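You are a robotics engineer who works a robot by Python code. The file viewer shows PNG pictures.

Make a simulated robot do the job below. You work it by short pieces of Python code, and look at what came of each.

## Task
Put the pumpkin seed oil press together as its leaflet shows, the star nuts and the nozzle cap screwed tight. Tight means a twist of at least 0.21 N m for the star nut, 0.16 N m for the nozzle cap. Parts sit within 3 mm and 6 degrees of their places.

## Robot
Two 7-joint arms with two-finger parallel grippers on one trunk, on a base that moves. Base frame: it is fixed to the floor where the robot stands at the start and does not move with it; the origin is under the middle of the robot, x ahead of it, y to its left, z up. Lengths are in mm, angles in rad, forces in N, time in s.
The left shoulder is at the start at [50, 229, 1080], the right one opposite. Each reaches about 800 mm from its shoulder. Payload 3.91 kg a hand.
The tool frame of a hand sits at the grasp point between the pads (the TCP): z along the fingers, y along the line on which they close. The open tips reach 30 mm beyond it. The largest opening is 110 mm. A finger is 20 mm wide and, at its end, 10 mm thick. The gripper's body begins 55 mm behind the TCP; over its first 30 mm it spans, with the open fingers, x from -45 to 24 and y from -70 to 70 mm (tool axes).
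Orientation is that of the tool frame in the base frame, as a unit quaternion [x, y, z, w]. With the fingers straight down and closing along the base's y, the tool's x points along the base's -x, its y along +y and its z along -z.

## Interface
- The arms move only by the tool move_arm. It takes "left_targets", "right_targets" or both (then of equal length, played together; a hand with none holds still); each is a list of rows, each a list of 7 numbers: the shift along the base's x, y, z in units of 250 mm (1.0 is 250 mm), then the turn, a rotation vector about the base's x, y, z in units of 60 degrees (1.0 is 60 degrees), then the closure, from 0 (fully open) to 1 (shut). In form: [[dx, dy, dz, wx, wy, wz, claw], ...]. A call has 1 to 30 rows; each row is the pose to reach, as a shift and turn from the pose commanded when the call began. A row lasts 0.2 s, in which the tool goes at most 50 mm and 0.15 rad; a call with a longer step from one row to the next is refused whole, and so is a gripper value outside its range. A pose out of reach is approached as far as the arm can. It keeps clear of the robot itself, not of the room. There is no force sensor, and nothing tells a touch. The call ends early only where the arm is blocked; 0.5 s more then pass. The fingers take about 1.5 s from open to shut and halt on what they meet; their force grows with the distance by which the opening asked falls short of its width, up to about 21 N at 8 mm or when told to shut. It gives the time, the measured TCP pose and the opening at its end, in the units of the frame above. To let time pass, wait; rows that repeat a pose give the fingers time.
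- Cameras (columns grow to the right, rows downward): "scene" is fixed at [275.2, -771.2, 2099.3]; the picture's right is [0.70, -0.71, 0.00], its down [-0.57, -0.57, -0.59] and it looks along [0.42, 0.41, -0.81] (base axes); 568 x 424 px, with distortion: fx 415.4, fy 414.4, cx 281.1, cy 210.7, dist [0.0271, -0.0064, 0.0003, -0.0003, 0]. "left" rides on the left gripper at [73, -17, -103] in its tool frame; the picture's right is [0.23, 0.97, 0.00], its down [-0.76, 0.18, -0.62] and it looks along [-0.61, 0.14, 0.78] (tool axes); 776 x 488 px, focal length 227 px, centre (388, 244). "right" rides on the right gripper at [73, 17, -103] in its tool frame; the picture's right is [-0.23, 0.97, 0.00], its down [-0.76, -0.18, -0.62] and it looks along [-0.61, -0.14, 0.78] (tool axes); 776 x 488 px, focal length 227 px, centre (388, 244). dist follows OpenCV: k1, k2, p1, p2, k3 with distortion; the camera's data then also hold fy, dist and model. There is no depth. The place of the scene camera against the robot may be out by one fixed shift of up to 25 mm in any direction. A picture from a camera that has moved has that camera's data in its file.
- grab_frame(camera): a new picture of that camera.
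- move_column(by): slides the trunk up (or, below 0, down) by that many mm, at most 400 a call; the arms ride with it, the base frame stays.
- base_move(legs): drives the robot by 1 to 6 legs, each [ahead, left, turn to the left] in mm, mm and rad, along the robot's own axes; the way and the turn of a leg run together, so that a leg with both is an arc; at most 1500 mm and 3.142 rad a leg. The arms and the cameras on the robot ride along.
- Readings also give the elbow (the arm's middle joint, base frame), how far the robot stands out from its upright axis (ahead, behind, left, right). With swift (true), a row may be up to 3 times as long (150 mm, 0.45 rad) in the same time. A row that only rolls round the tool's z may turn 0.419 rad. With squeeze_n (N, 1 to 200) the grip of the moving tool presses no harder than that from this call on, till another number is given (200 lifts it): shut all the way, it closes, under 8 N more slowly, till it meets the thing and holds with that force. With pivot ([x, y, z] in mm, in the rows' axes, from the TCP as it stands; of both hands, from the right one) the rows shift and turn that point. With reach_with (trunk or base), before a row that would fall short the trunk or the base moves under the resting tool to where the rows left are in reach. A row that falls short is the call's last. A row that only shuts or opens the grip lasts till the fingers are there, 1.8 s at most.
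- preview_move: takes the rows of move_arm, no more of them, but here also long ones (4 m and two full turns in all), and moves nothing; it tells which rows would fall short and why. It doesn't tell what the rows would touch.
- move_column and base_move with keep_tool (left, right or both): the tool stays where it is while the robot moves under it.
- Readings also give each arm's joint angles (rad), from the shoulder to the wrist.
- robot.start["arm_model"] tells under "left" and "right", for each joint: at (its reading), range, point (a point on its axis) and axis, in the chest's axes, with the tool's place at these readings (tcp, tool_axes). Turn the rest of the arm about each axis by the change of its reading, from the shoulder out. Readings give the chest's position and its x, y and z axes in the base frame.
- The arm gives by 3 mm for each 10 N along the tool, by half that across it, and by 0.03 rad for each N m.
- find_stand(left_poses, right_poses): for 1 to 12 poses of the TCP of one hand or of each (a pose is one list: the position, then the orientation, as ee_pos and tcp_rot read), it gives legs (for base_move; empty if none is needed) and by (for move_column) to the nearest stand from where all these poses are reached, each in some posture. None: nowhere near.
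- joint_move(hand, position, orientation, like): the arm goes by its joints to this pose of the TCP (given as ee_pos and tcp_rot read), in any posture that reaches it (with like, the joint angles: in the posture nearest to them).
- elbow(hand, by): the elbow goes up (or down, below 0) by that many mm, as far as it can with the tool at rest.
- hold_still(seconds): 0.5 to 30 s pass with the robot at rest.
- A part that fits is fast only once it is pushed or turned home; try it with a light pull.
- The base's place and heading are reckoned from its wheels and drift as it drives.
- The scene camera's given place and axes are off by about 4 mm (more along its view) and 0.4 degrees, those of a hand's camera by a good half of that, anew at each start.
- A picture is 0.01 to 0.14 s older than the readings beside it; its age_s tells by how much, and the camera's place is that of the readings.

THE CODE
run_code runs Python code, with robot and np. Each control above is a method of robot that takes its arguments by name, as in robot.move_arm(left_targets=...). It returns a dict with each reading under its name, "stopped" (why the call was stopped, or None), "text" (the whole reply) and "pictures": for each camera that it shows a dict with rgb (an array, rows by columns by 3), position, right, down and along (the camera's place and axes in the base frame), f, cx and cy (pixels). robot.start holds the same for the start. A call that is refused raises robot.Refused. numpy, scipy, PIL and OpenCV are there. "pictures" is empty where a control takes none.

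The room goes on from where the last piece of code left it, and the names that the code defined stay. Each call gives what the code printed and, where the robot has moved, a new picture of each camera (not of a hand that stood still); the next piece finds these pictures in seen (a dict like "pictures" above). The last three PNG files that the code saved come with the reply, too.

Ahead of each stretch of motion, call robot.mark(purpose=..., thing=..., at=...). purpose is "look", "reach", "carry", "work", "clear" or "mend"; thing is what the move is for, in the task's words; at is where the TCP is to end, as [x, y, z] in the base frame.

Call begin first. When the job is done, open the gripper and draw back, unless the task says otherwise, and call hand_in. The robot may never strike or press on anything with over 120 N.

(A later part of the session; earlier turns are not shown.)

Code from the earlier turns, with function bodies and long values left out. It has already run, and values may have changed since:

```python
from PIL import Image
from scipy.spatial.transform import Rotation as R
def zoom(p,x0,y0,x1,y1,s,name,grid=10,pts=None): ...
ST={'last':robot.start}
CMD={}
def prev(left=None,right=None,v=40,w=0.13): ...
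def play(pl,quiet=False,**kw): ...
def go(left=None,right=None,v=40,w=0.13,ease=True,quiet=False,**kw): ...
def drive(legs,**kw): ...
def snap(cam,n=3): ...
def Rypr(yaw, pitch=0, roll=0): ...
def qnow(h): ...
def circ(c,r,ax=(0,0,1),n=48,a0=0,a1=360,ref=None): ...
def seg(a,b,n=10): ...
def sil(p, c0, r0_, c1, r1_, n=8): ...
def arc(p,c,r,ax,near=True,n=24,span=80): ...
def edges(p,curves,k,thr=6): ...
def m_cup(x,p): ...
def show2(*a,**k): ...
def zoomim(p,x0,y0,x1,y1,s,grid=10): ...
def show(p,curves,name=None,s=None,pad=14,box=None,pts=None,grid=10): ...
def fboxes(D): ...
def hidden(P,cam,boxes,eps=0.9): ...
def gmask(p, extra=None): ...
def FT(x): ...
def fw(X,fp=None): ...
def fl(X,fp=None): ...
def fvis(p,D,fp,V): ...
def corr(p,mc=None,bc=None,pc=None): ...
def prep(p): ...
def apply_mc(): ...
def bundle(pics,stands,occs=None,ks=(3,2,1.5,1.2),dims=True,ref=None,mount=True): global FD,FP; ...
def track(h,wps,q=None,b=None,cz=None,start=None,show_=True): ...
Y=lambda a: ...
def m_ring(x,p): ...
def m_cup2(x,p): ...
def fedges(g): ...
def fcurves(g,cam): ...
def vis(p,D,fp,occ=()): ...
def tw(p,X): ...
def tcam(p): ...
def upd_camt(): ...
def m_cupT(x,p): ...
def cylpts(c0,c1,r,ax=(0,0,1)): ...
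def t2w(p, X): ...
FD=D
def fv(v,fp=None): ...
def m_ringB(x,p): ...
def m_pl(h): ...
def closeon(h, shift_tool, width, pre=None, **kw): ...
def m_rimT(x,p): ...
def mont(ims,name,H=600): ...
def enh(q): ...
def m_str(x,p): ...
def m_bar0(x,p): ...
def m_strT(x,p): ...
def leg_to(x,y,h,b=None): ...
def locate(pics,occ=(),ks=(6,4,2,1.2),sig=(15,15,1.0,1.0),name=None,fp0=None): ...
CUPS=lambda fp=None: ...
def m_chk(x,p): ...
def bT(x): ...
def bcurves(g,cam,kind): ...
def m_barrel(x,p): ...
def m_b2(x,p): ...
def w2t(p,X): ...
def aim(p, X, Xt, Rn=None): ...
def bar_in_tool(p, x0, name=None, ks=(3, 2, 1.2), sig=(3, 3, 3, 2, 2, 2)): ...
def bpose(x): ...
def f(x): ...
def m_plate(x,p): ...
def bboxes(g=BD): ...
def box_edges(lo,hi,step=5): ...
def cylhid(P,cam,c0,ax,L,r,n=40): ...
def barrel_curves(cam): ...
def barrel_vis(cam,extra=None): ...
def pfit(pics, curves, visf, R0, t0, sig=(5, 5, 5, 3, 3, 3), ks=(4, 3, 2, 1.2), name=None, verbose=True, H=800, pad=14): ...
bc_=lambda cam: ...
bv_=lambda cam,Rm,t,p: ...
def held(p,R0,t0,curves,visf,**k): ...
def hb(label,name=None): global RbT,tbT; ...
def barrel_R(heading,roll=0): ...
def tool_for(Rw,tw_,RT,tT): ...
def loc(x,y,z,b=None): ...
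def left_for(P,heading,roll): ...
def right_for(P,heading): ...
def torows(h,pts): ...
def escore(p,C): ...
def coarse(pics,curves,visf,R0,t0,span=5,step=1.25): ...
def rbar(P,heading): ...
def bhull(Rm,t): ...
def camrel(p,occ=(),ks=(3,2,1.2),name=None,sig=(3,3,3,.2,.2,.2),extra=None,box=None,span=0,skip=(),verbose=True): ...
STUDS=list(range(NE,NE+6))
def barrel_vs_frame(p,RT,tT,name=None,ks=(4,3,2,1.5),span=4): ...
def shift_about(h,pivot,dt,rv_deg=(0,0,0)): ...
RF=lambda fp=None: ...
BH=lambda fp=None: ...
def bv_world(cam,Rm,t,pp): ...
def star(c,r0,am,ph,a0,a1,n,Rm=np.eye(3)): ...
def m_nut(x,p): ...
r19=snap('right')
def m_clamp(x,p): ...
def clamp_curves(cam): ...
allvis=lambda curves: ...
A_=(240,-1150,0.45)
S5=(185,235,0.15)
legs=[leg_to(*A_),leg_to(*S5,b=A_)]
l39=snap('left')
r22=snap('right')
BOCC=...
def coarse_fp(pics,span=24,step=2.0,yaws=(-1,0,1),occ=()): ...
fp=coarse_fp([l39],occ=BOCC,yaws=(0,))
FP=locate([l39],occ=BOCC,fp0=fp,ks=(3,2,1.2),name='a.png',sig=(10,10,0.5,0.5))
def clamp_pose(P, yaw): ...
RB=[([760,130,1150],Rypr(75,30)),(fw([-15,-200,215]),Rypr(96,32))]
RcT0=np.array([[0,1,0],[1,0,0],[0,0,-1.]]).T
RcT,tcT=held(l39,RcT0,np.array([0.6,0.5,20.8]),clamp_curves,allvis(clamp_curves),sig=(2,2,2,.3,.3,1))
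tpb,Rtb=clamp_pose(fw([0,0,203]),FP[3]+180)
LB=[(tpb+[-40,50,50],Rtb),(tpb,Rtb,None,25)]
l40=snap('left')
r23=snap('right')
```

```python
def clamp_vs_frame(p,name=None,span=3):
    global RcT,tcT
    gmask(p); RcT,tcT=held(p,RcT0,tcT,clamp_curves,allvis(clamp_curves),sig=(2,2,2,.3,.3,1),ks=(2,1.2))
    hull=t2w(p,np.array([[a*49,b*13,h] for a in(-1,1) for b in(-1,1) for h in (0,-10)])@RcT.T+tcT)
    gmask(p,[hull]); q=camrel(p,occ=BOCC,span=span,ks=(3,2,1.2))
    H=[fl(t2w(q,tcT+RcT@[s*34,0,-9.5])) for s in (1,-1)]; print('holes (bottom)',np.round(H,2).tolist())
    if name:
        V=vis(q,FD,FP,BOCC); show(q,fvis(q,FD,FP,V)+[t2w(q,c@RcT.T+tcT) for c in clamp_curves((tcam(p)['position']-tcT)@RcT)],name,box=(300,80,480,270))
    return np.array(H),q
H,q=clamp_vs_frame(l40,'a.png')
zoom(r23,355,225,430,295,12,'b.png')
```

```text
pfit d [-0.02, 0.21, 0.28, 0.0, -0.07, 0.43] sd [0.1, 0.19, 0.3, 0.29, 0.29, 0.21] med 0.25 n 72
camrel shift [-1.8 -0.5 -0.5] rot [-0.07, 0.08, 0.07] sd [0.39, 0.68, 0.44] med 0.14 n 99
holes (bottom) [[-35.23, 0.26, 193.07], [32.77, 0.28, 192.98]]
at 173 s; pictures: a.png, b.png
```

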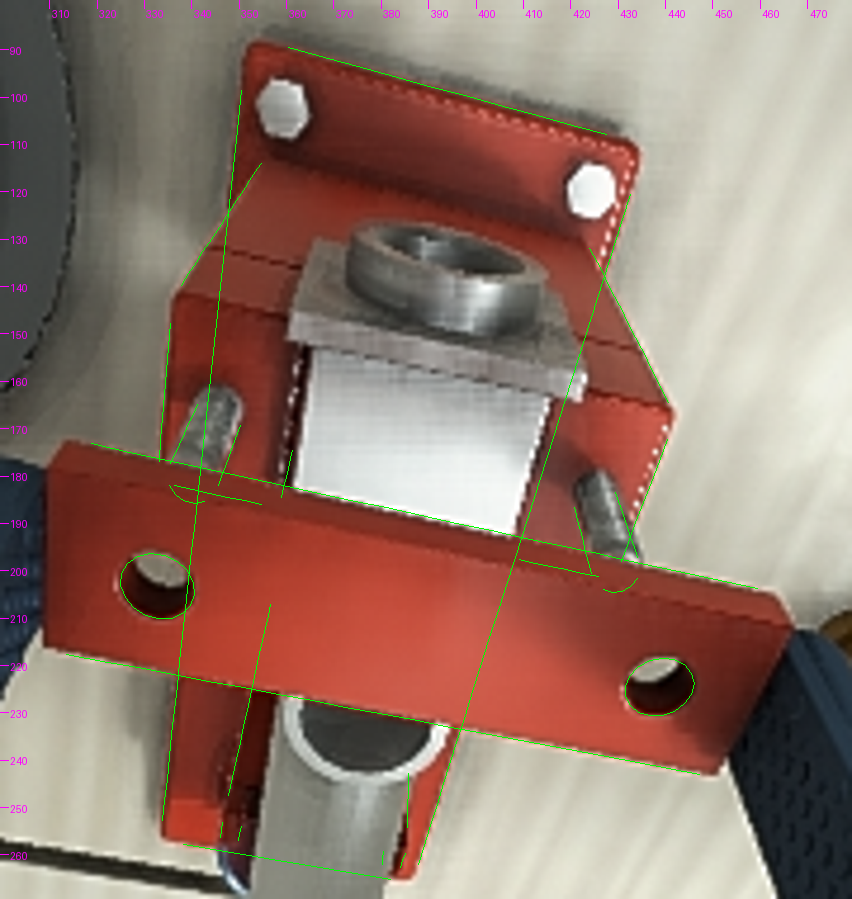

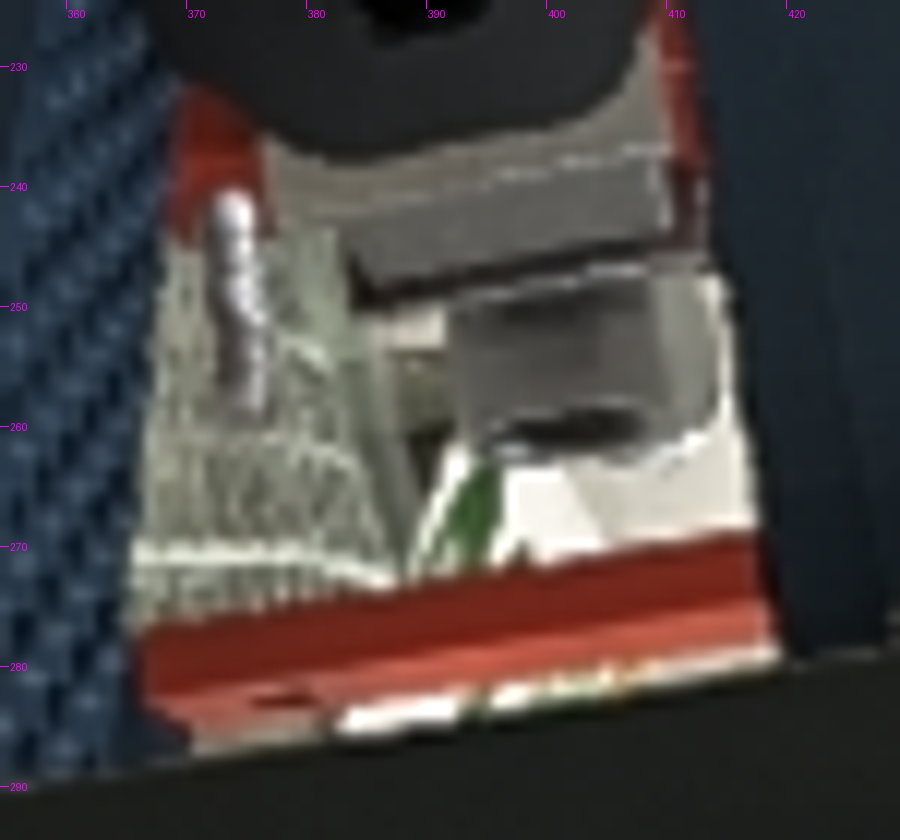

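```python
m=H.mean(0)
go(left=[(CMD['left'][0]+fv([-m[0],-m[1],173-m[2]]),None)],v=8)
l41=snap('left'); apply_mc(); H,q=clamp_vs_frame(l41,'a.png')
```

```text
t 174.4 stopped None base [181.2, 220.7, 0.166] chest z 1163.4
  left [ 739.9  300.6 1055. ] err [ 1.3 -1.4 -2. ] 0.4deg w 95.8 elbow [494.9, 477.6, 1222.4] q [1.773, -0.044, -1.667, 0.822, -1.354, 1.632, -0.785]
  right [ 741.2  101.3 1068.6] err [ 0.2  0.8 -0.2] 0.3deg w 27.8 elbow [521.5, -168.3, 1139.5] q [1.414, 0.836, -1.11, 1.431, 1.859, -1.552, -0.888]
pfit d [-0.05, 0.08, 0.14, 0.02, -0.06, 0.42] sd [0.1, 0.18, 0.29, 0.29, 0.28, 0.21] med 0.22 n 71
camrel shift [-0.3 -0.4 -0.2] rot [-0.08, 0.09, 0.08] sd [0.38, 0.66, 0.45] med 0.15 n 81
holes (bottom) [[-34.34, -0.13, 172.15], [33.66, -0.03, 172.07]]
at 174 s; pictures: scene, left, a.png
```

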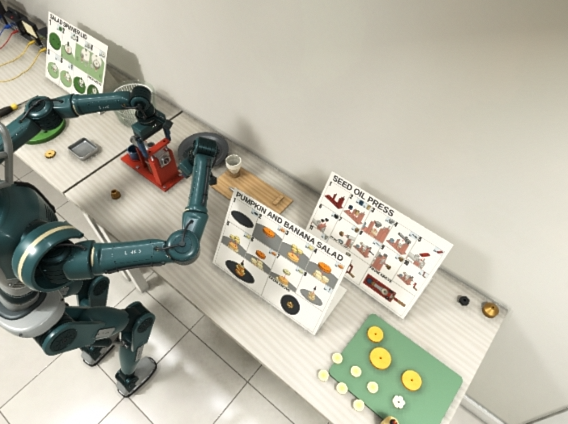

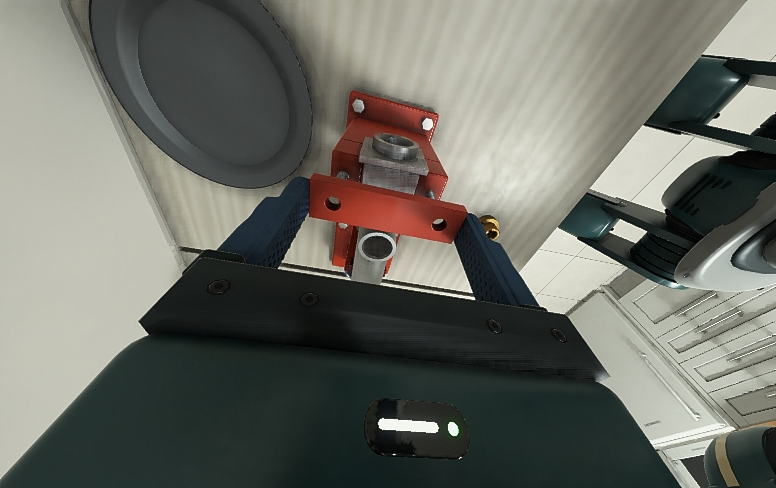

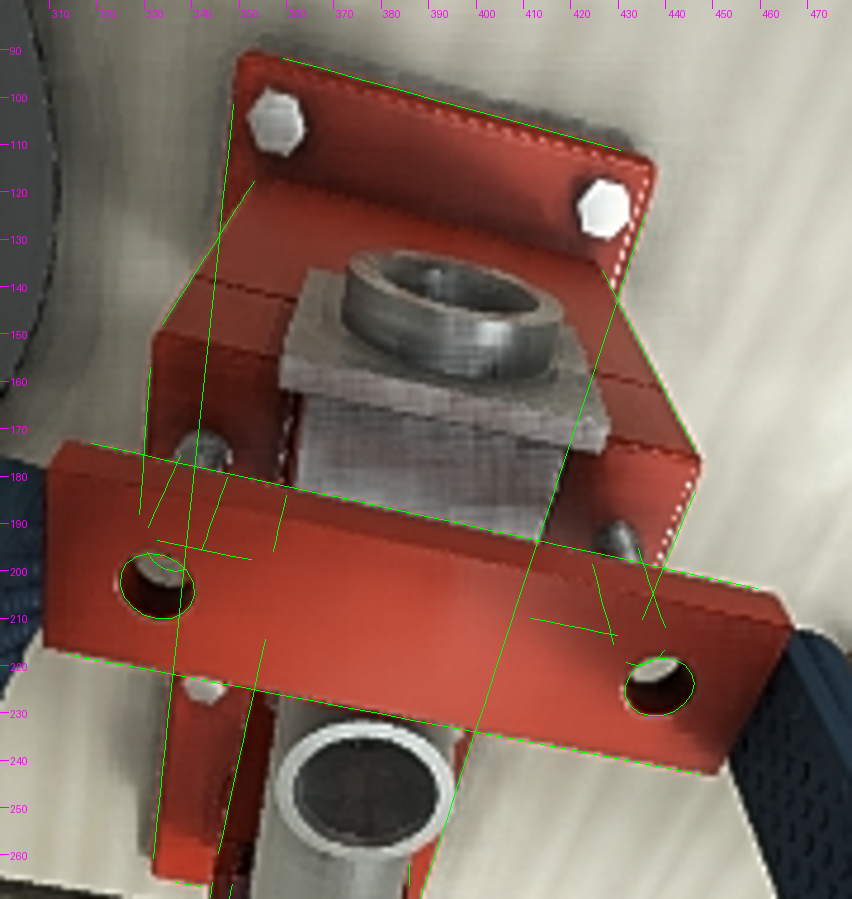

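```python
m=H.mean(0)
go(left=[(CMD['left'][0]+fv([-m[0],-m[1],-9]),None)],v=3)
l42=snap('left'); apply_mc(); H,q=clamp_vs_frame(l42,'a.png')
m=H.mean(0)
if m[2]<165.5 and abs(tcT[2]-20.6)<1.5:
    go(left=[(CMD['left'][0]+fv([0,0,146-m[2]]),None)],v=5)
    l43=snap('left'); apply_mc(); H,q=clamp_vs_frame(l43,'b.png')
```

```text
t 175.8 stopped None base [181.3, 220.7, 0.166] chest z 1163.4
  left [ 737.5  301.1 1048.4] err [-1.4 -1.   0.4] 0.4deg w 95.8 elbow [497.9, 479.8, 1217.4] q [1.761, -0.037, -1.672, 0.838, -1.36, 1.618, -0.777]
  right [ 741.3  101.3 1068.5] err [ 0.3  0.8 -0.3] 0.3deg w 27.8 elbow [521.5, -168.3, 1139.5] q [1.414, 0.836, -1.11, 1.431, 1.859, -1.552, -0.888]
pfit d [0.0, -0.04, -0.09, 0.02, -0.03, 0.3] sd [0.1, 0.2, 0.32, 0.29, 0.28, 0.21] med 0.25 n 68
camrel shift [-1.6 -0.3 -0.2] rot [-0.12, -0.03, 0.13] sd [0.39, 0.75, 0.5] med 0.22 n 84
holes (bottom) [[-34.81, 0.36, 164.2], [33.19, 0.4, 164.14]]
t 177.2 stopped None base [181.2, 220.7, 0.166] chest z 1163.5
  left [ 738.5  302.4 1031.4] err [-0.4  0.3  1.5] 0.4deg w 95.8 elbow [497.5, 481.8, 1209.0] q [1.733, -0.031, -1.684, 0.852, -1.374, 1.59, -0.77]
  right [ 741.1  101.2 1068.7] err [ 0.1  0.7 -0.1] 0.3deg w 27.8 elbow [521.5, -168.3, 1139.5] q [1.414, 0.836, -1.11, 1.431, 1.857, -1.552, -0.888]
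pfit d [-0.06, -0.09, 0.2, 0.01, 0.02, 0.27] sd [0.12, 0.21, 0.39, 0.29, 0.29, 0.21] med 0.23 n 53
camrel shift [-1.   0.8 -1.8] rot [-0.13, 0.05, 0.18] sd [0.39, 0.89, 0.77] med 0.14 n 70
holes (bottom) [[-34.33, 0.59, 145.65], [33.67, 0.42, 145.52]]
at 177 s; pictures: scene, left, a.png, b.png
```

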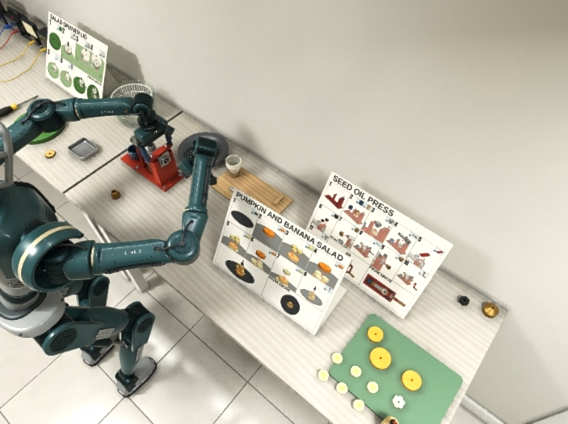

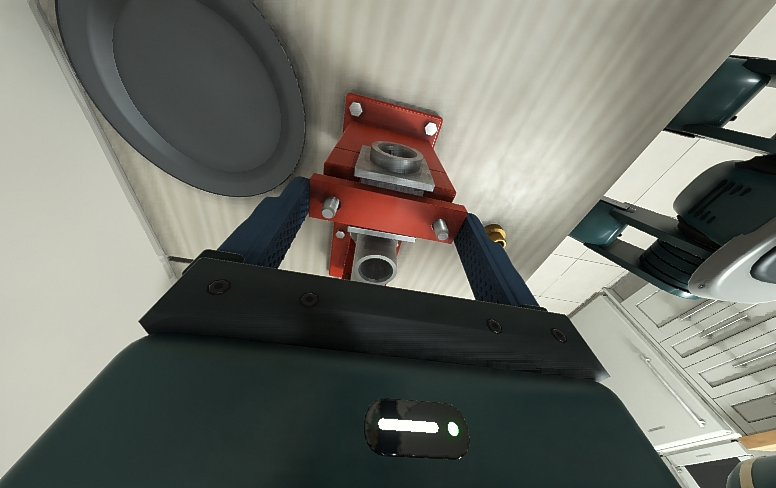

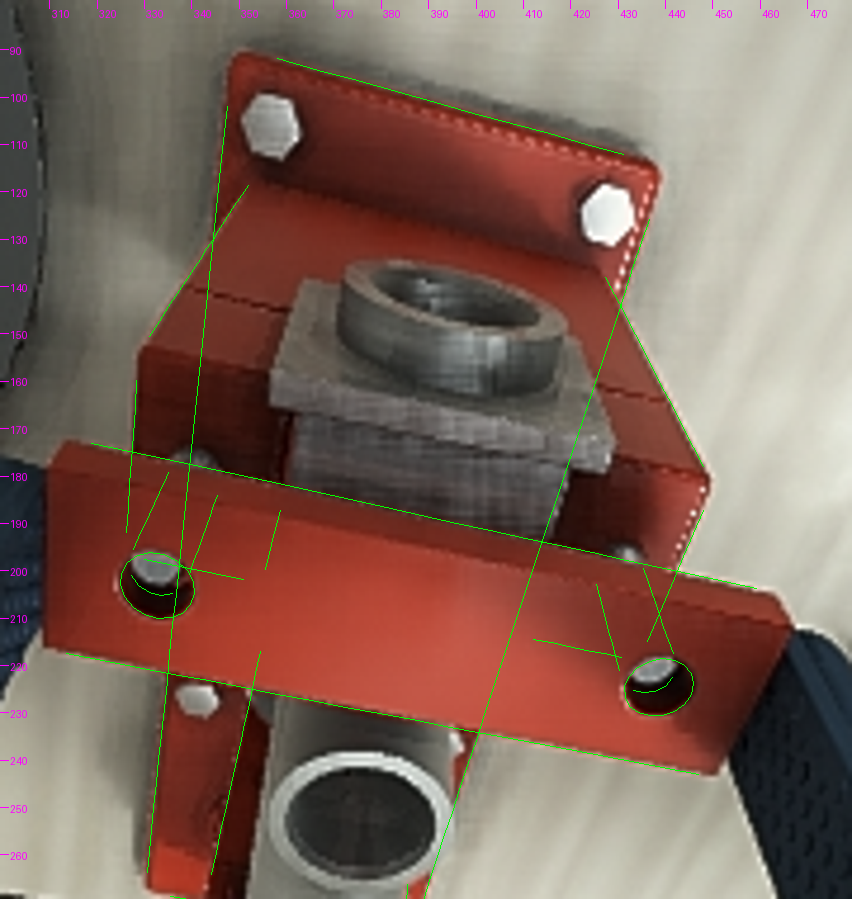

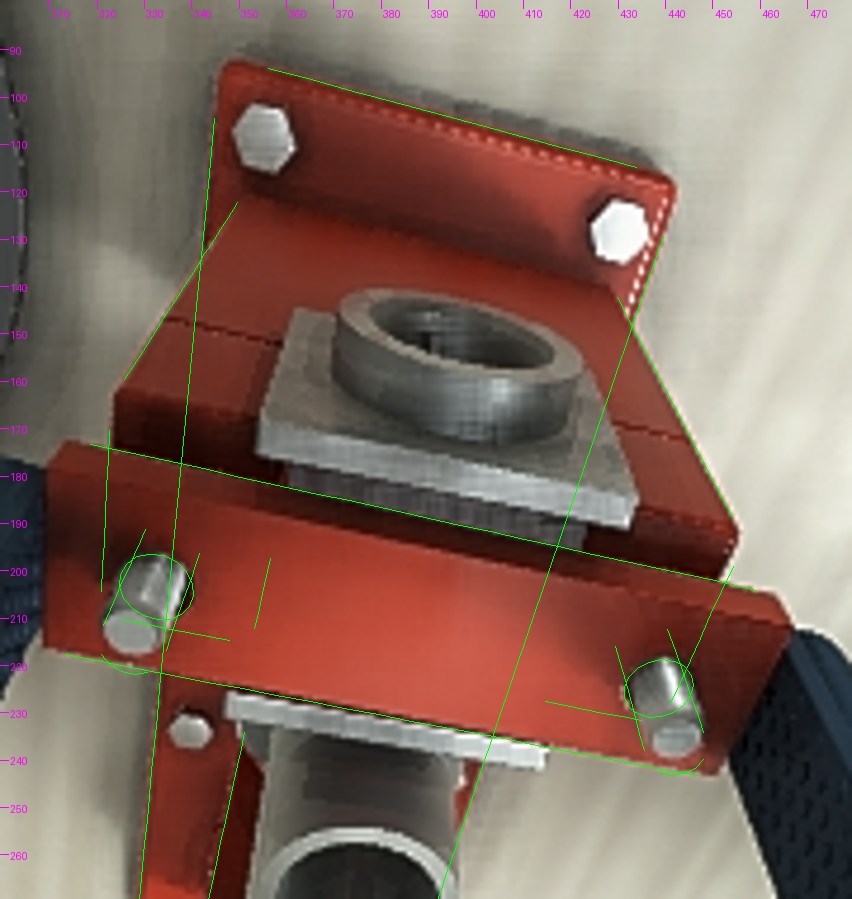

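```python
FP=FP+np.array([0.9,0.2,0,0])
robot.mark(purpose='clear',thing='clamp bar',at=list(fw([-120,120,170])))
p0=CMD['left'][0].copy()
play({'left':[(p0+[0,0,1],CMD['left'][1],0.0)]*1+[(p0+[0,0,1],CMD['left'][1],0.0)]},quiet=True); print(ST['last']['left_width'])
LB=[(p0+[0,0,45],None,0,20),(fw([-70,80,240]),Rypr(295,35,215)),(fw([-120,120,172]),Rypr(305,78,270))]
track('left',[(a[0],a[1] if a[1] is not None else CMD['left'][1]) for a in LB]); r=prev(left=LB)
# the nut in the right hand
def nut_curves(cam,hub=False):
    a=np.degrees(np.arctan2(cam[1],cam[0])); a=round(a/10)*10
    return [star([0,0,0],14.27,0.81,0,a+118,a+242,26),star([0,0,-12.85],14.27,0.81,0,a-55,a+55,22),circ([0,0,0],3.8,n=8,a0=a+100,a1=a+260)]
RnT0=r19['tR'].T@R.from_euler('z',5,degrees=True).as_matrix(); tnT0=np.array([0,-1.1,21])+RnT0@[0,0,6.9]
c=tcam(r22); c.pop('mask'); RnT,tnT=pfit([c],nut_curves,allvis(nut_curves),RnT0,tnT0,sig=(2,2,2,.7,.7,3),name='a.png',ks=(4,3,2,1.2)); print(tnT,RnT[:,2])
```

```text
109.5
left [ 738.9  302.1 1074.9] [1.8, -0.03, -1.65, 0.82, -1.34, 1.66, -0.8] err 0.0 elbow [ 494.9  475.2 1232.3]
left [ 660.1  374.1 1093.8] [1.65, 0.71, -1.4, 1.71, -1.31, 1.19, -0.91] err 0.0 elbow [ 405.5  680.  1185.7]
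left [ 606.5  409.1 1025.8] [0.77, 1.12, -0.98, 2.09, -1.11, 0.35, -2.41] err 0.0 elbow [ 259.1  741.4 1063.6]
19 rows: every row is in reach
pfit d [0.18, 0.87, -0.88, -0.17, -0.04, 0.4] sd [0.14, 0.34, 0.42, 0.64, 0.66, 1.08] med 0.09 n 48
[-2.  -1.3 15.3] [-0.2  0.  -1. ]
at 178 s; pictures: scene, left, a.png
```

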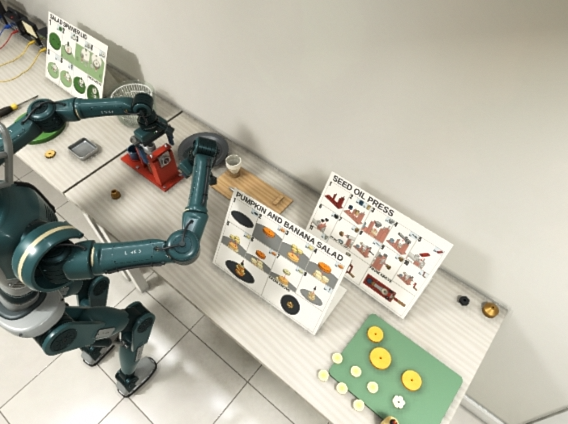

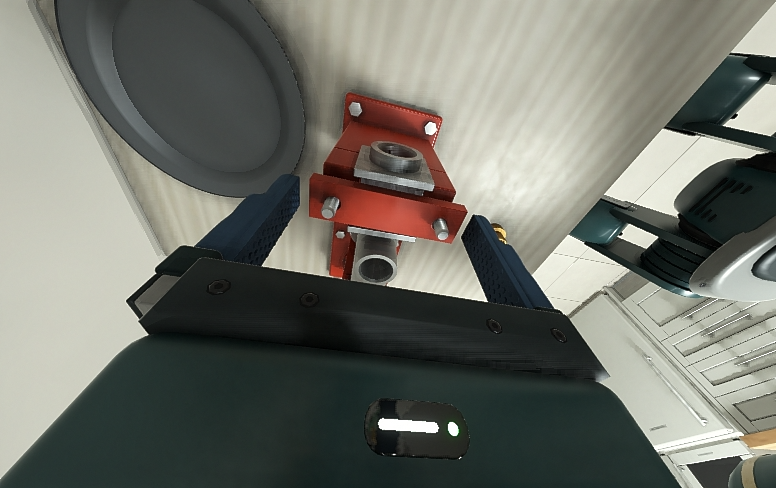

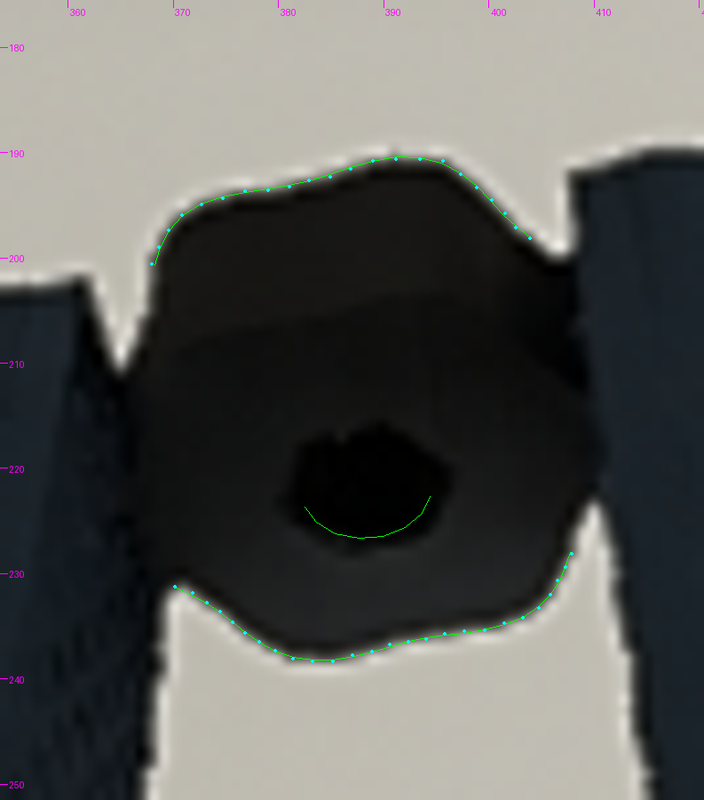

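```python
def nut_pose(Ptop,psi,RT,tT):
    # tool pose that holds the nut level with its top centre at Ptop and the hand's yaw at psi
    ax=RT[:,2]; R0=Y(psi); v=R0@ax; Rr=R.align_vectors([[0,0,1]],[v])[0].as_matrix(); Rt=Rr@R0
    return np.array(Ptop,float)-Rt@tT,Rt
SN=lambda h:fw([-34,0,h])
RB=[([725,170,1100],Rypr(140,22)),nut_pose(SN(235),205,RnT,tnT),nut_pose(SN(200),218,RnT,tnT)+(None,20)]
track('right',RB); r=prev(left=LB,right=RB)
if 'short' not in r['text']:
    go(left=LB,quiet=True)
    robot.mark(purpose='carry',thing='star nut',at=list(RB[-1][0]))
    go(right=RB); r24=snap('right'); l44=snap('left'); apply_mc()
```

```text
right [ 725.  170. 1100.] [1.59, 0.46, -1.2, 1.13, 1.83, -1.92, -1.49] err 0.0 elbow [ 570.5  -67.6 1176.4]
right [ 708.6  298.9 1103.4] [1.73, -0.04, -1.38, 0.77, 1.66, -1.98, -2.56] err 0.0 elbow [ 563.5   83.5 1217.2]
right [ 708.3  300.  1068.4] [1.68, -0.02, -1.42, 0.83, 1.62, -1.94, -2.76] err 0.0 elbow [ 566.9   80.9 1200. ]
19 rows: every row is in reach
t 186.4 stopped None base [181.2, 220.7, 0.166] chest z 1158.4
  left [ 606.5  409.8 1025.3] err [-0.   0.7 -0.5] 0.1deg w 109.5 elbow [266.3, 748.4, 1078.0] q [0.929, 1.141, -1.148, 2.103, -1.031, 0.293, -2.438]
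  right [ 708.2  298.8 1067.1] err [-0.1 -1.2 -1.3] 0.3deg w 27.8 elbow [567.6, 77.1, 1214.7] q [1.749, 0.003, -1.566, 0.853, 1.77, -1.876, -2.763]
at 186 s; pictures: scene, right, left
```

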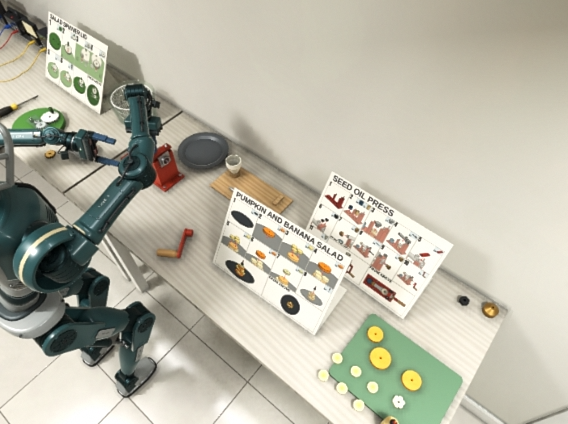

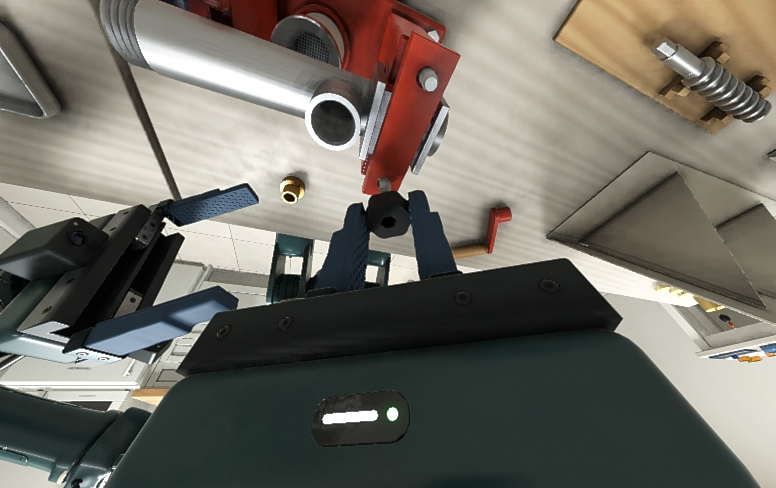

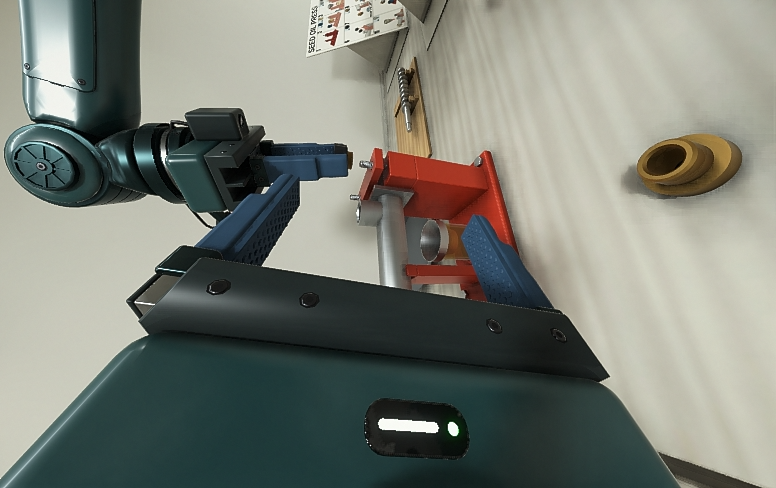

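```python
HB=157.0   # top of the bar
BAROCC=[((-48,-13,147.5),(48,13,HB))]
def asm_curves(q,bar=True):
    # outline of the barrel and the bar, in the world, as seen from q
    Rf,t=FT(FP); tb=fw([0.3,0,127.4]); cam=(q['position']-tb)@Rf; out=[]
    C,_=barrel_curves(cam); V=barrel_vis(cam,lambda c: hidden(c+[0.3,0,127.4],fl(q['position']),fboxes(FD)+BAROCC,-0.3))
    out+=[c[v]@Rf.T+tb for c,v in zip(C,V) if v.sum()>=2]
    return out
def stud_sil(q,s): return sil(q,fw([s*34,0,159]),3.85,fw([s*34,0,168]),3.85,5)
gmask(r24,[tw(r24,cylpts([0,-1,10],[3,-1,38],16))]); 
qr=camrel(r24,occ=BOCC+BAROCC,span=3,extra=lambda q,C=asm_curves(r24):C,skip=STUDS)
def nut_in(q,p,RT,tT): return [fl(t2w(q,tT+RT@[0,0,-h])) for h in (0,22)]
print('nut top, bottom',nut_in(qr,r24,RnT,tnT))
show(qr,asm_curves(qr)+stud_sil(qr,1)+stud_sil(qr,-1)+[circ(fw([s*34,0,170.3]),3.3) for s in (1,-1)],'a.png',box=(290,20,480,250))
gmask(l44); ql=camrel(l44,occ=BOCC+BAROCC,span=3,extra=lambda q,C=asm_curves(l44):C,skip=STUDS)
a,b=nut_in(qr,r24,RnT,tnT)
show(ql,stud_sil(ql,1)+stud_sil(ql,-1)+[circ(fw([s*34,0,170.3]),3.3) for s in (1,-1)]+[seg(fw(a),fw(b)),circ(fw(b),7.5)],'b.png',box=(320,135,395,215))
```

```text
camrel shift [ 1.2  0.5 -0.9] rot [-0.05, -0.34, 0.85] sd [0.34, 0.27, 0.27] med 0.23 n 165
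nut top, bottom [array([-34.4,  -0.7, 197.7]), array([-34.3,  -1. , 175.7])]
camrel shift [1.  1.1 1.4] rot [0.09, 0.11, -0.03] sd [0.77, 0.72, 0.5] med 0.29 n 184
at 186 s; pictures: a.png, b.png
```

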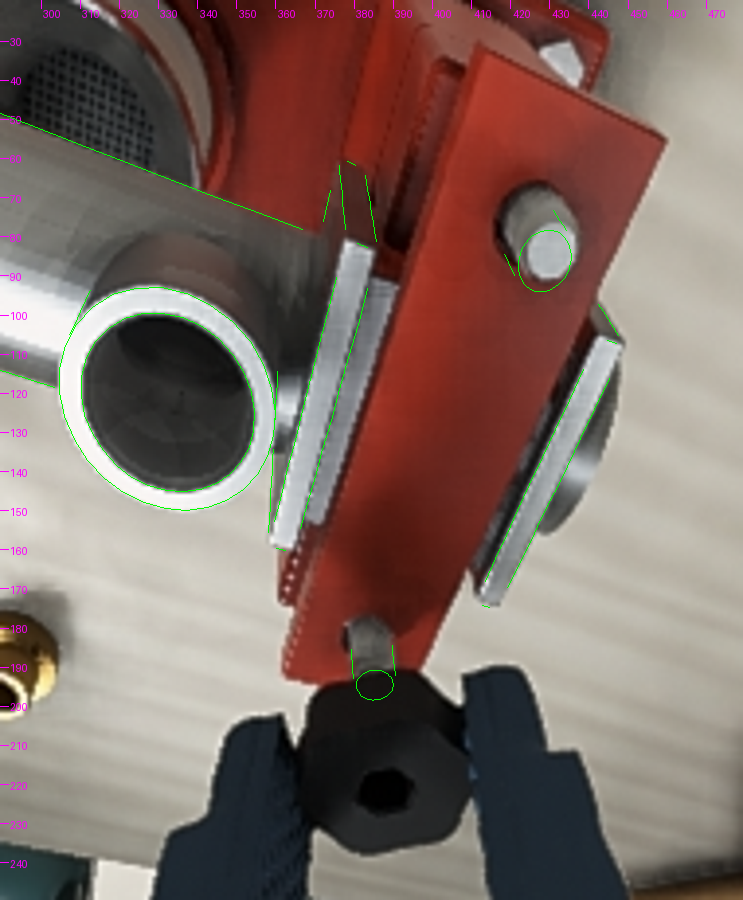

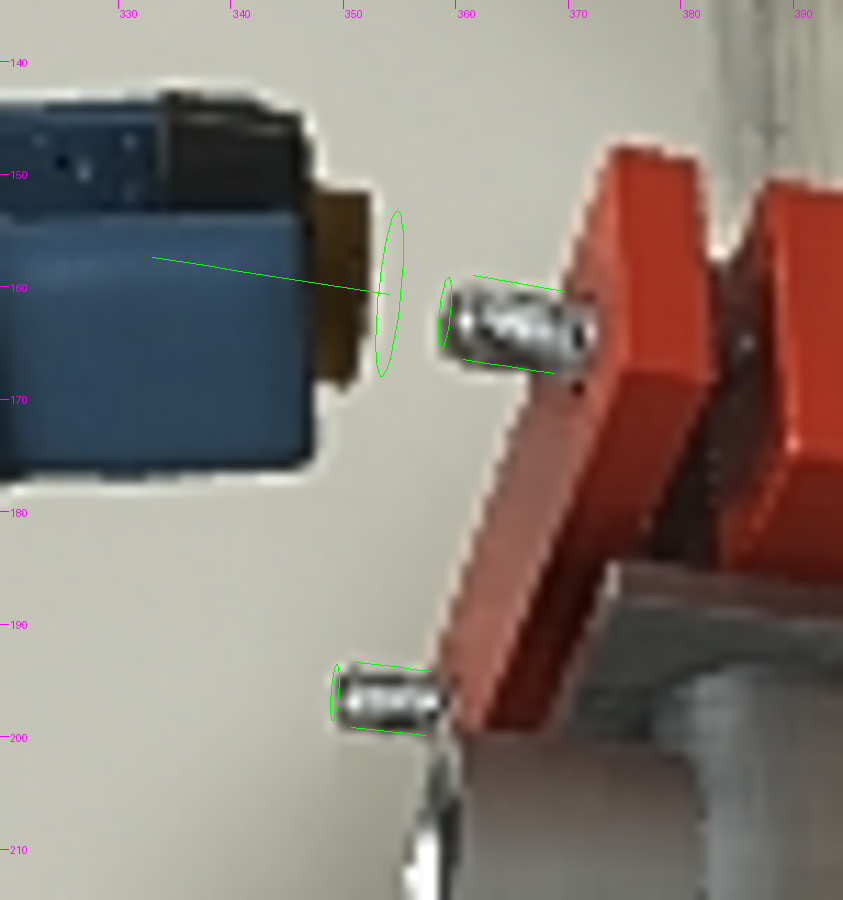

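```python
import inspect
print(robot.start['arm_model']['right'])
pl_=snap('left'); pr_=snap('right'); apply_mc()
zoom(pl_,300,120,420,230,8,'a.png')
Image.fromarray(np.clip(pr_['rgb'],0,255).astype(np.uint8)).save('b.png')
```

```text
{'at': [1.85022, 0.58853, -1.21388, 1.76715, -1.21073, 2.00992, -1.83888], 'range': [[-1.15192, 2.96706], [-0.40143, 2.56563], [-2.56563, 2.56563], [0.03491, 2.51327], [-2.86234, 2.86234], [-2.00713, 2.00713], [-3.00197, 3.00197]], 'point': [[50.0, -164.6, 0.0], [50.0, -229.0, 0.0], [124.4, -280.6, 21.3], [305.9, -385.5, 80.7], [346.2, -309.6, 127.9], [395.1, -131.5, 214.6], [395.1, -131.5, 159.6]], 'axis': [[0.0, -1.0, 0.0], [0.2758, 0.0, -0.9612], [0.7995, -0.5551, 0.2294], [-0.4448, -0.2906, 0.8472], [0.2399, 0.8727, 0.4253], [-0.9643, 0.2648, 0.0005], [-0.0004, 0.0003, -1.0]], 'slides': [False, False, False, False, False, False, False], 'tcp': [395.1, -131.5, 24.6], 'tool_axes': [[-1.0, -0.0001, 0.0004], [-0.0001, 1.0, 0.0003], [-0.0004, 0.0003, -1.0]]}
at 186 s; pictures: a.png, b.png
```

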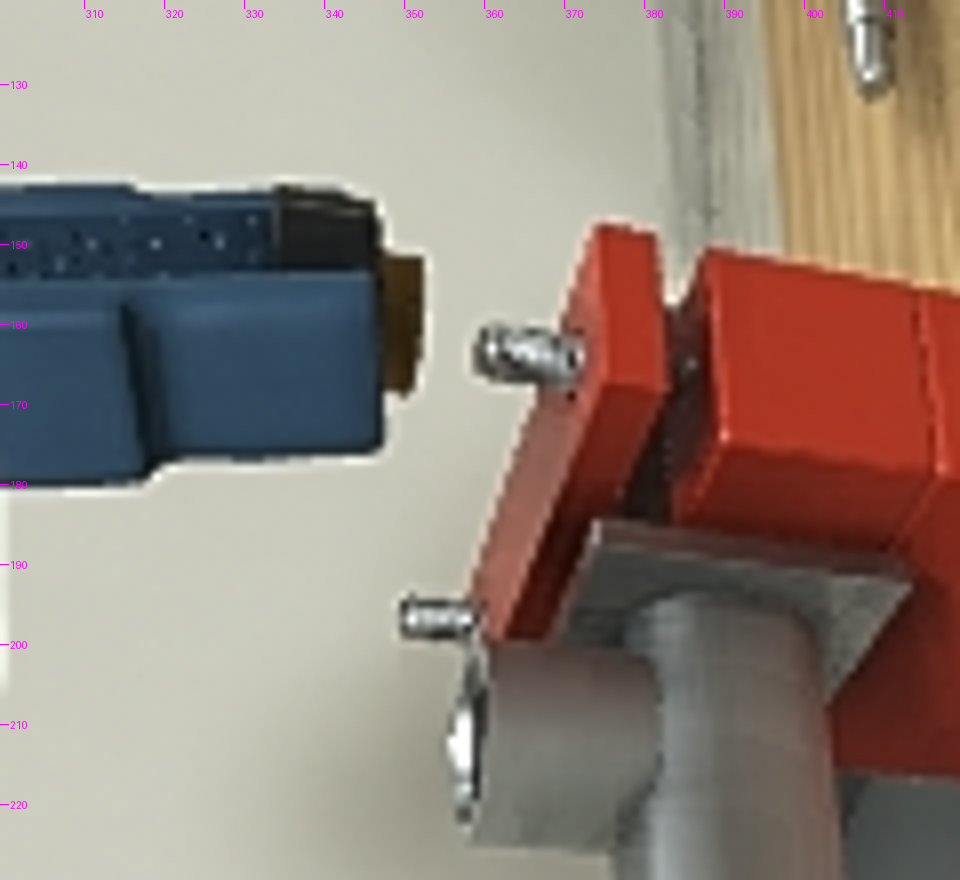

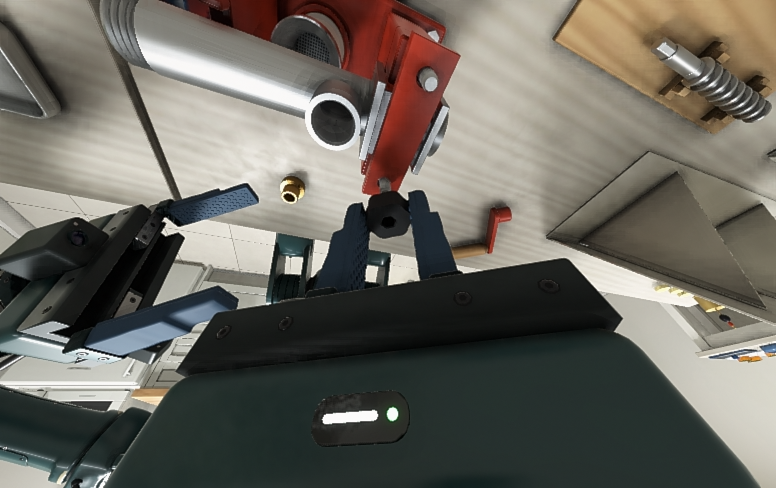

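```python
p0,R0,_=CMD['right']
Ptop=p0+R0@tnT
print(Ptop, fl(Ptop), R0@RnT[:,2])
def cone(h,pivot,ang,dz,axis=(0,0,1),start=None,step=20):
    p0,R0=start or CMD[h][:2]; n=int(np.ceil(abs(ang)/step)); ax=np.array(axis,float); out=[]
    for i in range(1,n+1):
        Rr=R.from_rotvec(ax*np.radians(ang)*i/n).as_matrix()
        out.append((pivot+Rr@(p0-pivot)+ax*dz*i/n,Rr@R0))
    return out
for cz in (1158,1200,1240):
    print(cz)
    d=np.array([0,0,-14.])
    w_=[(p0+d,R0)]+cone('right',Ptop+d,-320,-2,start=(p0+d,R0),step=40)
    track('right',w_,cz=cz)
```

```text
[ 703.7  298.  1053.8] [-34.   0. 200.] [-0.  0.  1.]
1158
right [ 708.3  300.  1054.4] [1.73, -0.01, -1.57, 0.84, 1.76, -1.85, -2.76] err 0.0 elbow [ 565.8   77.7 1207.4]
right [ 708.5  296.6 1054.2] [1.72, 0.07, -1.55, 0.91, 1.84, -1.78, -2.06] err 0.0 elbow [ 571.4   52.9 1204.6]
right [ 706.5  293.8 1053.9] [1.73, 0.18, -1.56, 1.09, 1.88, -1.63, -1.32] err 0.0 elbow [ 574.9   16.8 1206.1]
right [ 703.2  293.  1053.7] [1.76, 0.27, -1.61, 1.27, 1.84, -1.48, -0.54] err 0.0 elbow [ 573.3  -10.4 1215.5]
right [ 700.1  294.5 1053.4] [1.83, 0.29, -1.68, 1.39, 1.77, -1.39, 0.25] err 0.0 elbow [ 569.3  -15.7 1232.6]
right [ 698.7  297.6 1053.2] [1.89, 0.22, -1.76, 1.4, 1.74, -1.4, 1.0] err 0.0 elbow [ 564.8    2.4 1250.7]
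right [ 699.6  300.9 1052.9] [1.93, 0.12, -1.83, 1.29, 1.78, -1.49, 1.67] err 0.0 elbow [ 559.7   33.7 1261.4]
right [ 702.5  302.9 1052.7] [1.93, 0.02, -1.89, 1.12, 1.88, -1.59, 2.27] err 0.0 elbow [ 554.9   64.6 1260.9]
right [ 705.9  302.5 1052.4] [1.91, -0.05, -1.93, 0.93, 2.0, -1.67, 2.85] err 0.0 elbow [ 552.5   84.4 1253.6]
1200
right [ 708.3  300.  1054.4] [1.66, 0.0, -1.6, 0.88, 1.73, -1.79, -2.75] err 0.0 elbow [ 569.7   73.1 1228.2]
right [ 708.5  296.6 1054.2] [1.65, 0.08, -1.58, 0.95, 1.81, -1.71, -2.06] err 0.0 elbow [ 574.6   48.5 1225. ]
right [ 706.5  293.8 1053.9] [1.66, 0.2, -1.58, 1.12, 1.83, -1.57, -1.31] err 0.0 elbow [ 577.7   13.2 1225.9]
right [ 703.2  293.  1053.7] [1.69, 0.28, -1.62, 1.3, 1.78, -1.42, -0.53] err 0.0 elbow [ 576.7  -13.2 1234.1]
right [ 700.1  294.5 1053.4] [1.74, 0.29, -1.69, 1.42, 1.69, -1.34, 0.27] err 0.0 elbow [ 574.4  -17.7 1248.7]
right [ 698.7  297.6 1053.2] [1.79, 0.23, -1.75, 1.42, 1.64, -1.37, 1.03] err 0.0 elbow [ 572.4    0.6 1263.4]
right [ 699.6  300.9 1052.9] [1.82, 0.13, -1.8, 1.32, 1.67, -1.47, 1.71] err 0.0 elbow [ 569.4   31.1 1271.4]
right [ 702.5  302.9 1052.7] [1.81, 0.04, -1.84, 1.15, 1.76, -1.57, 2.31] err 0.0 elbow [ 565.5   60.7 1270. ]
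right [ 705.9  302.5 1052.4] [1.79, -0.02, -1.85, 0.97, 1.87, -1.65, 2.89] err 0.0 elbow [ 562.9   78.9 1263.3]
1240
right [ 708.3  300.  1054.4] [1.6, 0.01, -1.63, 0.9, 1.7, -1.72, -2.75] err 0.0 elbow [ 571.2   71.9 1247.9]
right [ 708.5  296.6 1054.2] [1.59, 0.09, -1.6, 0.96, 1.77, -1.65, -2.06] err 0.0 elbow [ 575.8   47.2 1244.3]
right [ 706.5  293.8 1053.9] [1.59, 0.2, -1.6, 1.13, 1.78, -1.51, -1.32] err 0.0 elbow [ 578.8   12.1 1244.5]
right [ 703.2  293.  1053.7] [1.61, 0.28, -1.63, 1.31, 1.72, -1.37, -0.53] err 0.0 elbow [ 578.3  -13.8 1251.1]
right [ 700.1  294.5 1053.4] [1.65, 0.3, -1.69, 1.42, 1.61, -1.3, 0.28] err 0.0 elbow [ 577.4  -18.  1262.6]
right [ 698.7  297.6 1053.2] [1.69, 0.24, -1.74, 1.43, 1.54, -1.35, 1.06] err 0.0 elbow [ 577.2    0.1 1273.3]
right [ 699.6  300.9 1052.9] [1.71, 0.14, -1.77, 1.33, 1.55, -1.46, 1.74] err 0.0 elbow [ 575.5   29.9 1277.7]
right [ 702.5  302.9 1052.7] [1.7, 0.05, -1.78, 1.16, 1.63, -1.57, 2.34] err 0.0 elbow [ 572.    58.5 1274.8]
right [ 705.9  302.5 1052.4] [1.67, -0.01, -1.77, 0.98, 1.73, -1.65, 2.92] err 0.0 elbow [ 569.    75.9 1267.9]
at 186 s; pictures: none, as the robot has not moved
```

```python
p0,R0,_=CMD['right']
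tgt=p0+fv([0.3,0.8,-10])
robot.mark(purpose='carry',thing='star nut',at=[float(x) for x in tgt])
r=go(right=[(tgt,R0,1.0)],v=5)
l45=snap('left'); r25=snap('right'); apply_mc()
mont([zoomim(pl_,320,130,400,200,8),zoomim(l45,320,130,400,200,8),zoomim(r25,345,160,435,250,8)],'a.png',560)
```

```text
t 187.7 stopped None base [181.2, 220.7, 0.166] chest z 1159.5
  left [ 606.5  409.7 1025.3] err [-0.   0.6 -0.5] 0.1deg w 109.5 elbow [263.8, 750.1, 1081.9] q [0.922, 1.14, -1.147, 2.101, -1.03, 0.291, -2.445]
  right [ 708.4  300.7 1057.6] err [-0.1 -0.1 -0.8] 0.2deg w 27.8 elbow [568.6, 79.4, 1211.6] q [1.744, 0.003, -1.599, 0.862, 1.787, -1.847, -2.759]
at 188 s; pictures: scene, right, a.png
```

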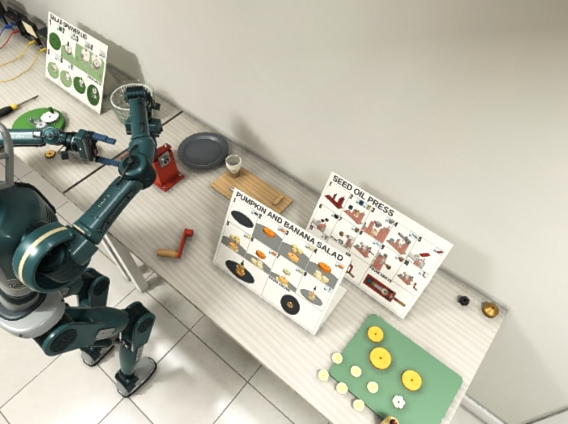

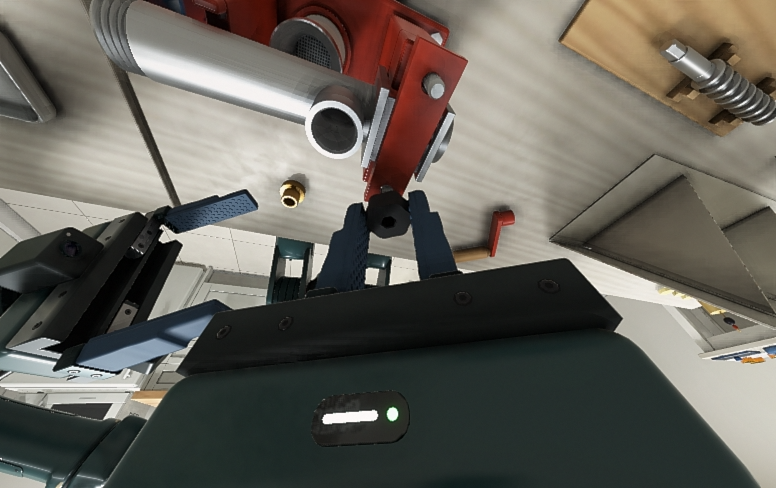

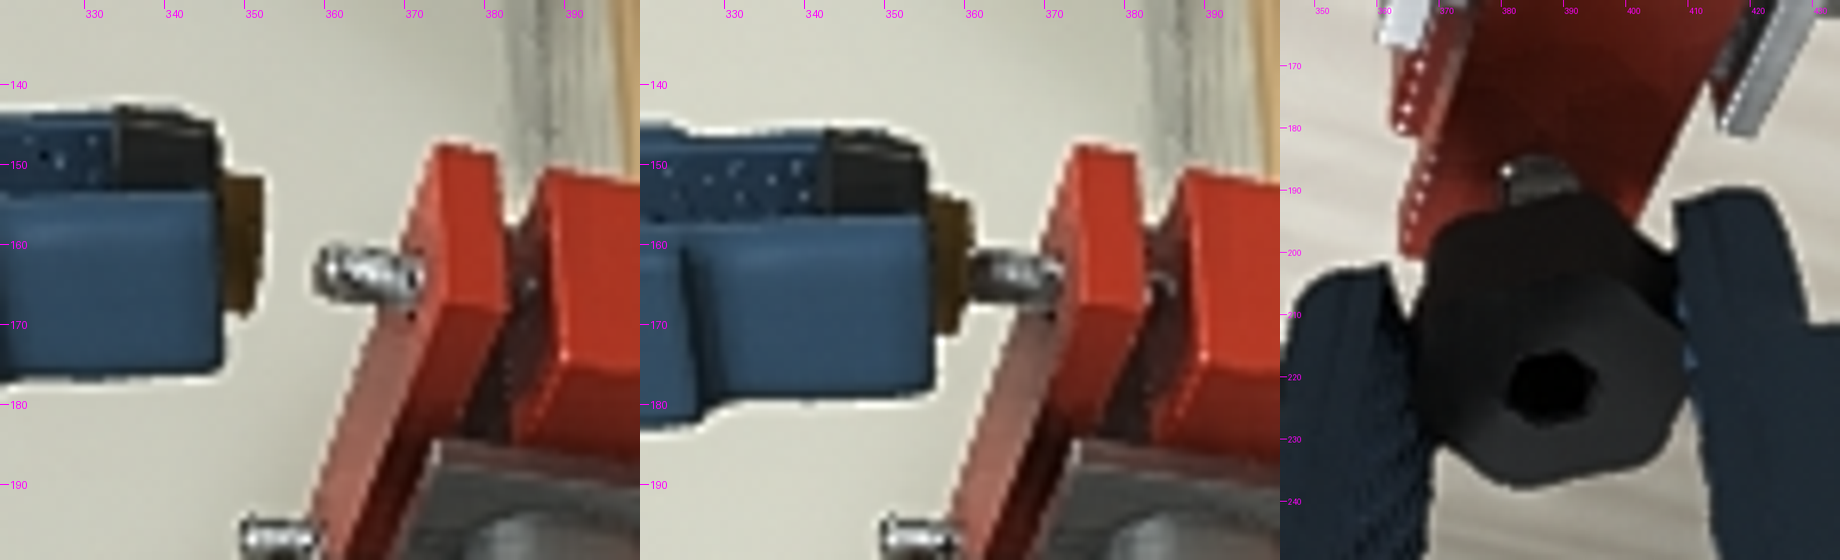

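```python
p0,R0,_=CMD['right']
tgt=p0+fv([0,0,-5])
r=go(right=[(tgt,R0,1.0)],v=3)
l46=snap('left'); r26=snap('right'); apply_mc()
mont([zoomim(l45,320,130,400,200,8),zoomim(l46,320,130,400,200,8),zoomim(r26,345,160,435,250,8)],'a.png',560)
```

```text
t 188.7 stopped None base [181.2, 220.7, 0.166] chest z 1159.5
  left [ 606.5  409.7 1025.3] err [-0.   0.6 -0.5] 0.1deg w 109.5 elbow [263.8, 750.1, 1081.9] q [0.922, 1.141, -1.147, 2.101, -1.03, 0.291, -2.445]
  right [ 708.9  300.5 1053.7] err [ 0.4 -0.3  0.3] 0.3deg w 27.8 elbow [566.2, 78.6, 1211.0] q [1.735, 0.005, -1.599, 0.867, 1.782, -1.84, -2.758]
at 189 s; pictures: scene, right, a.png
```

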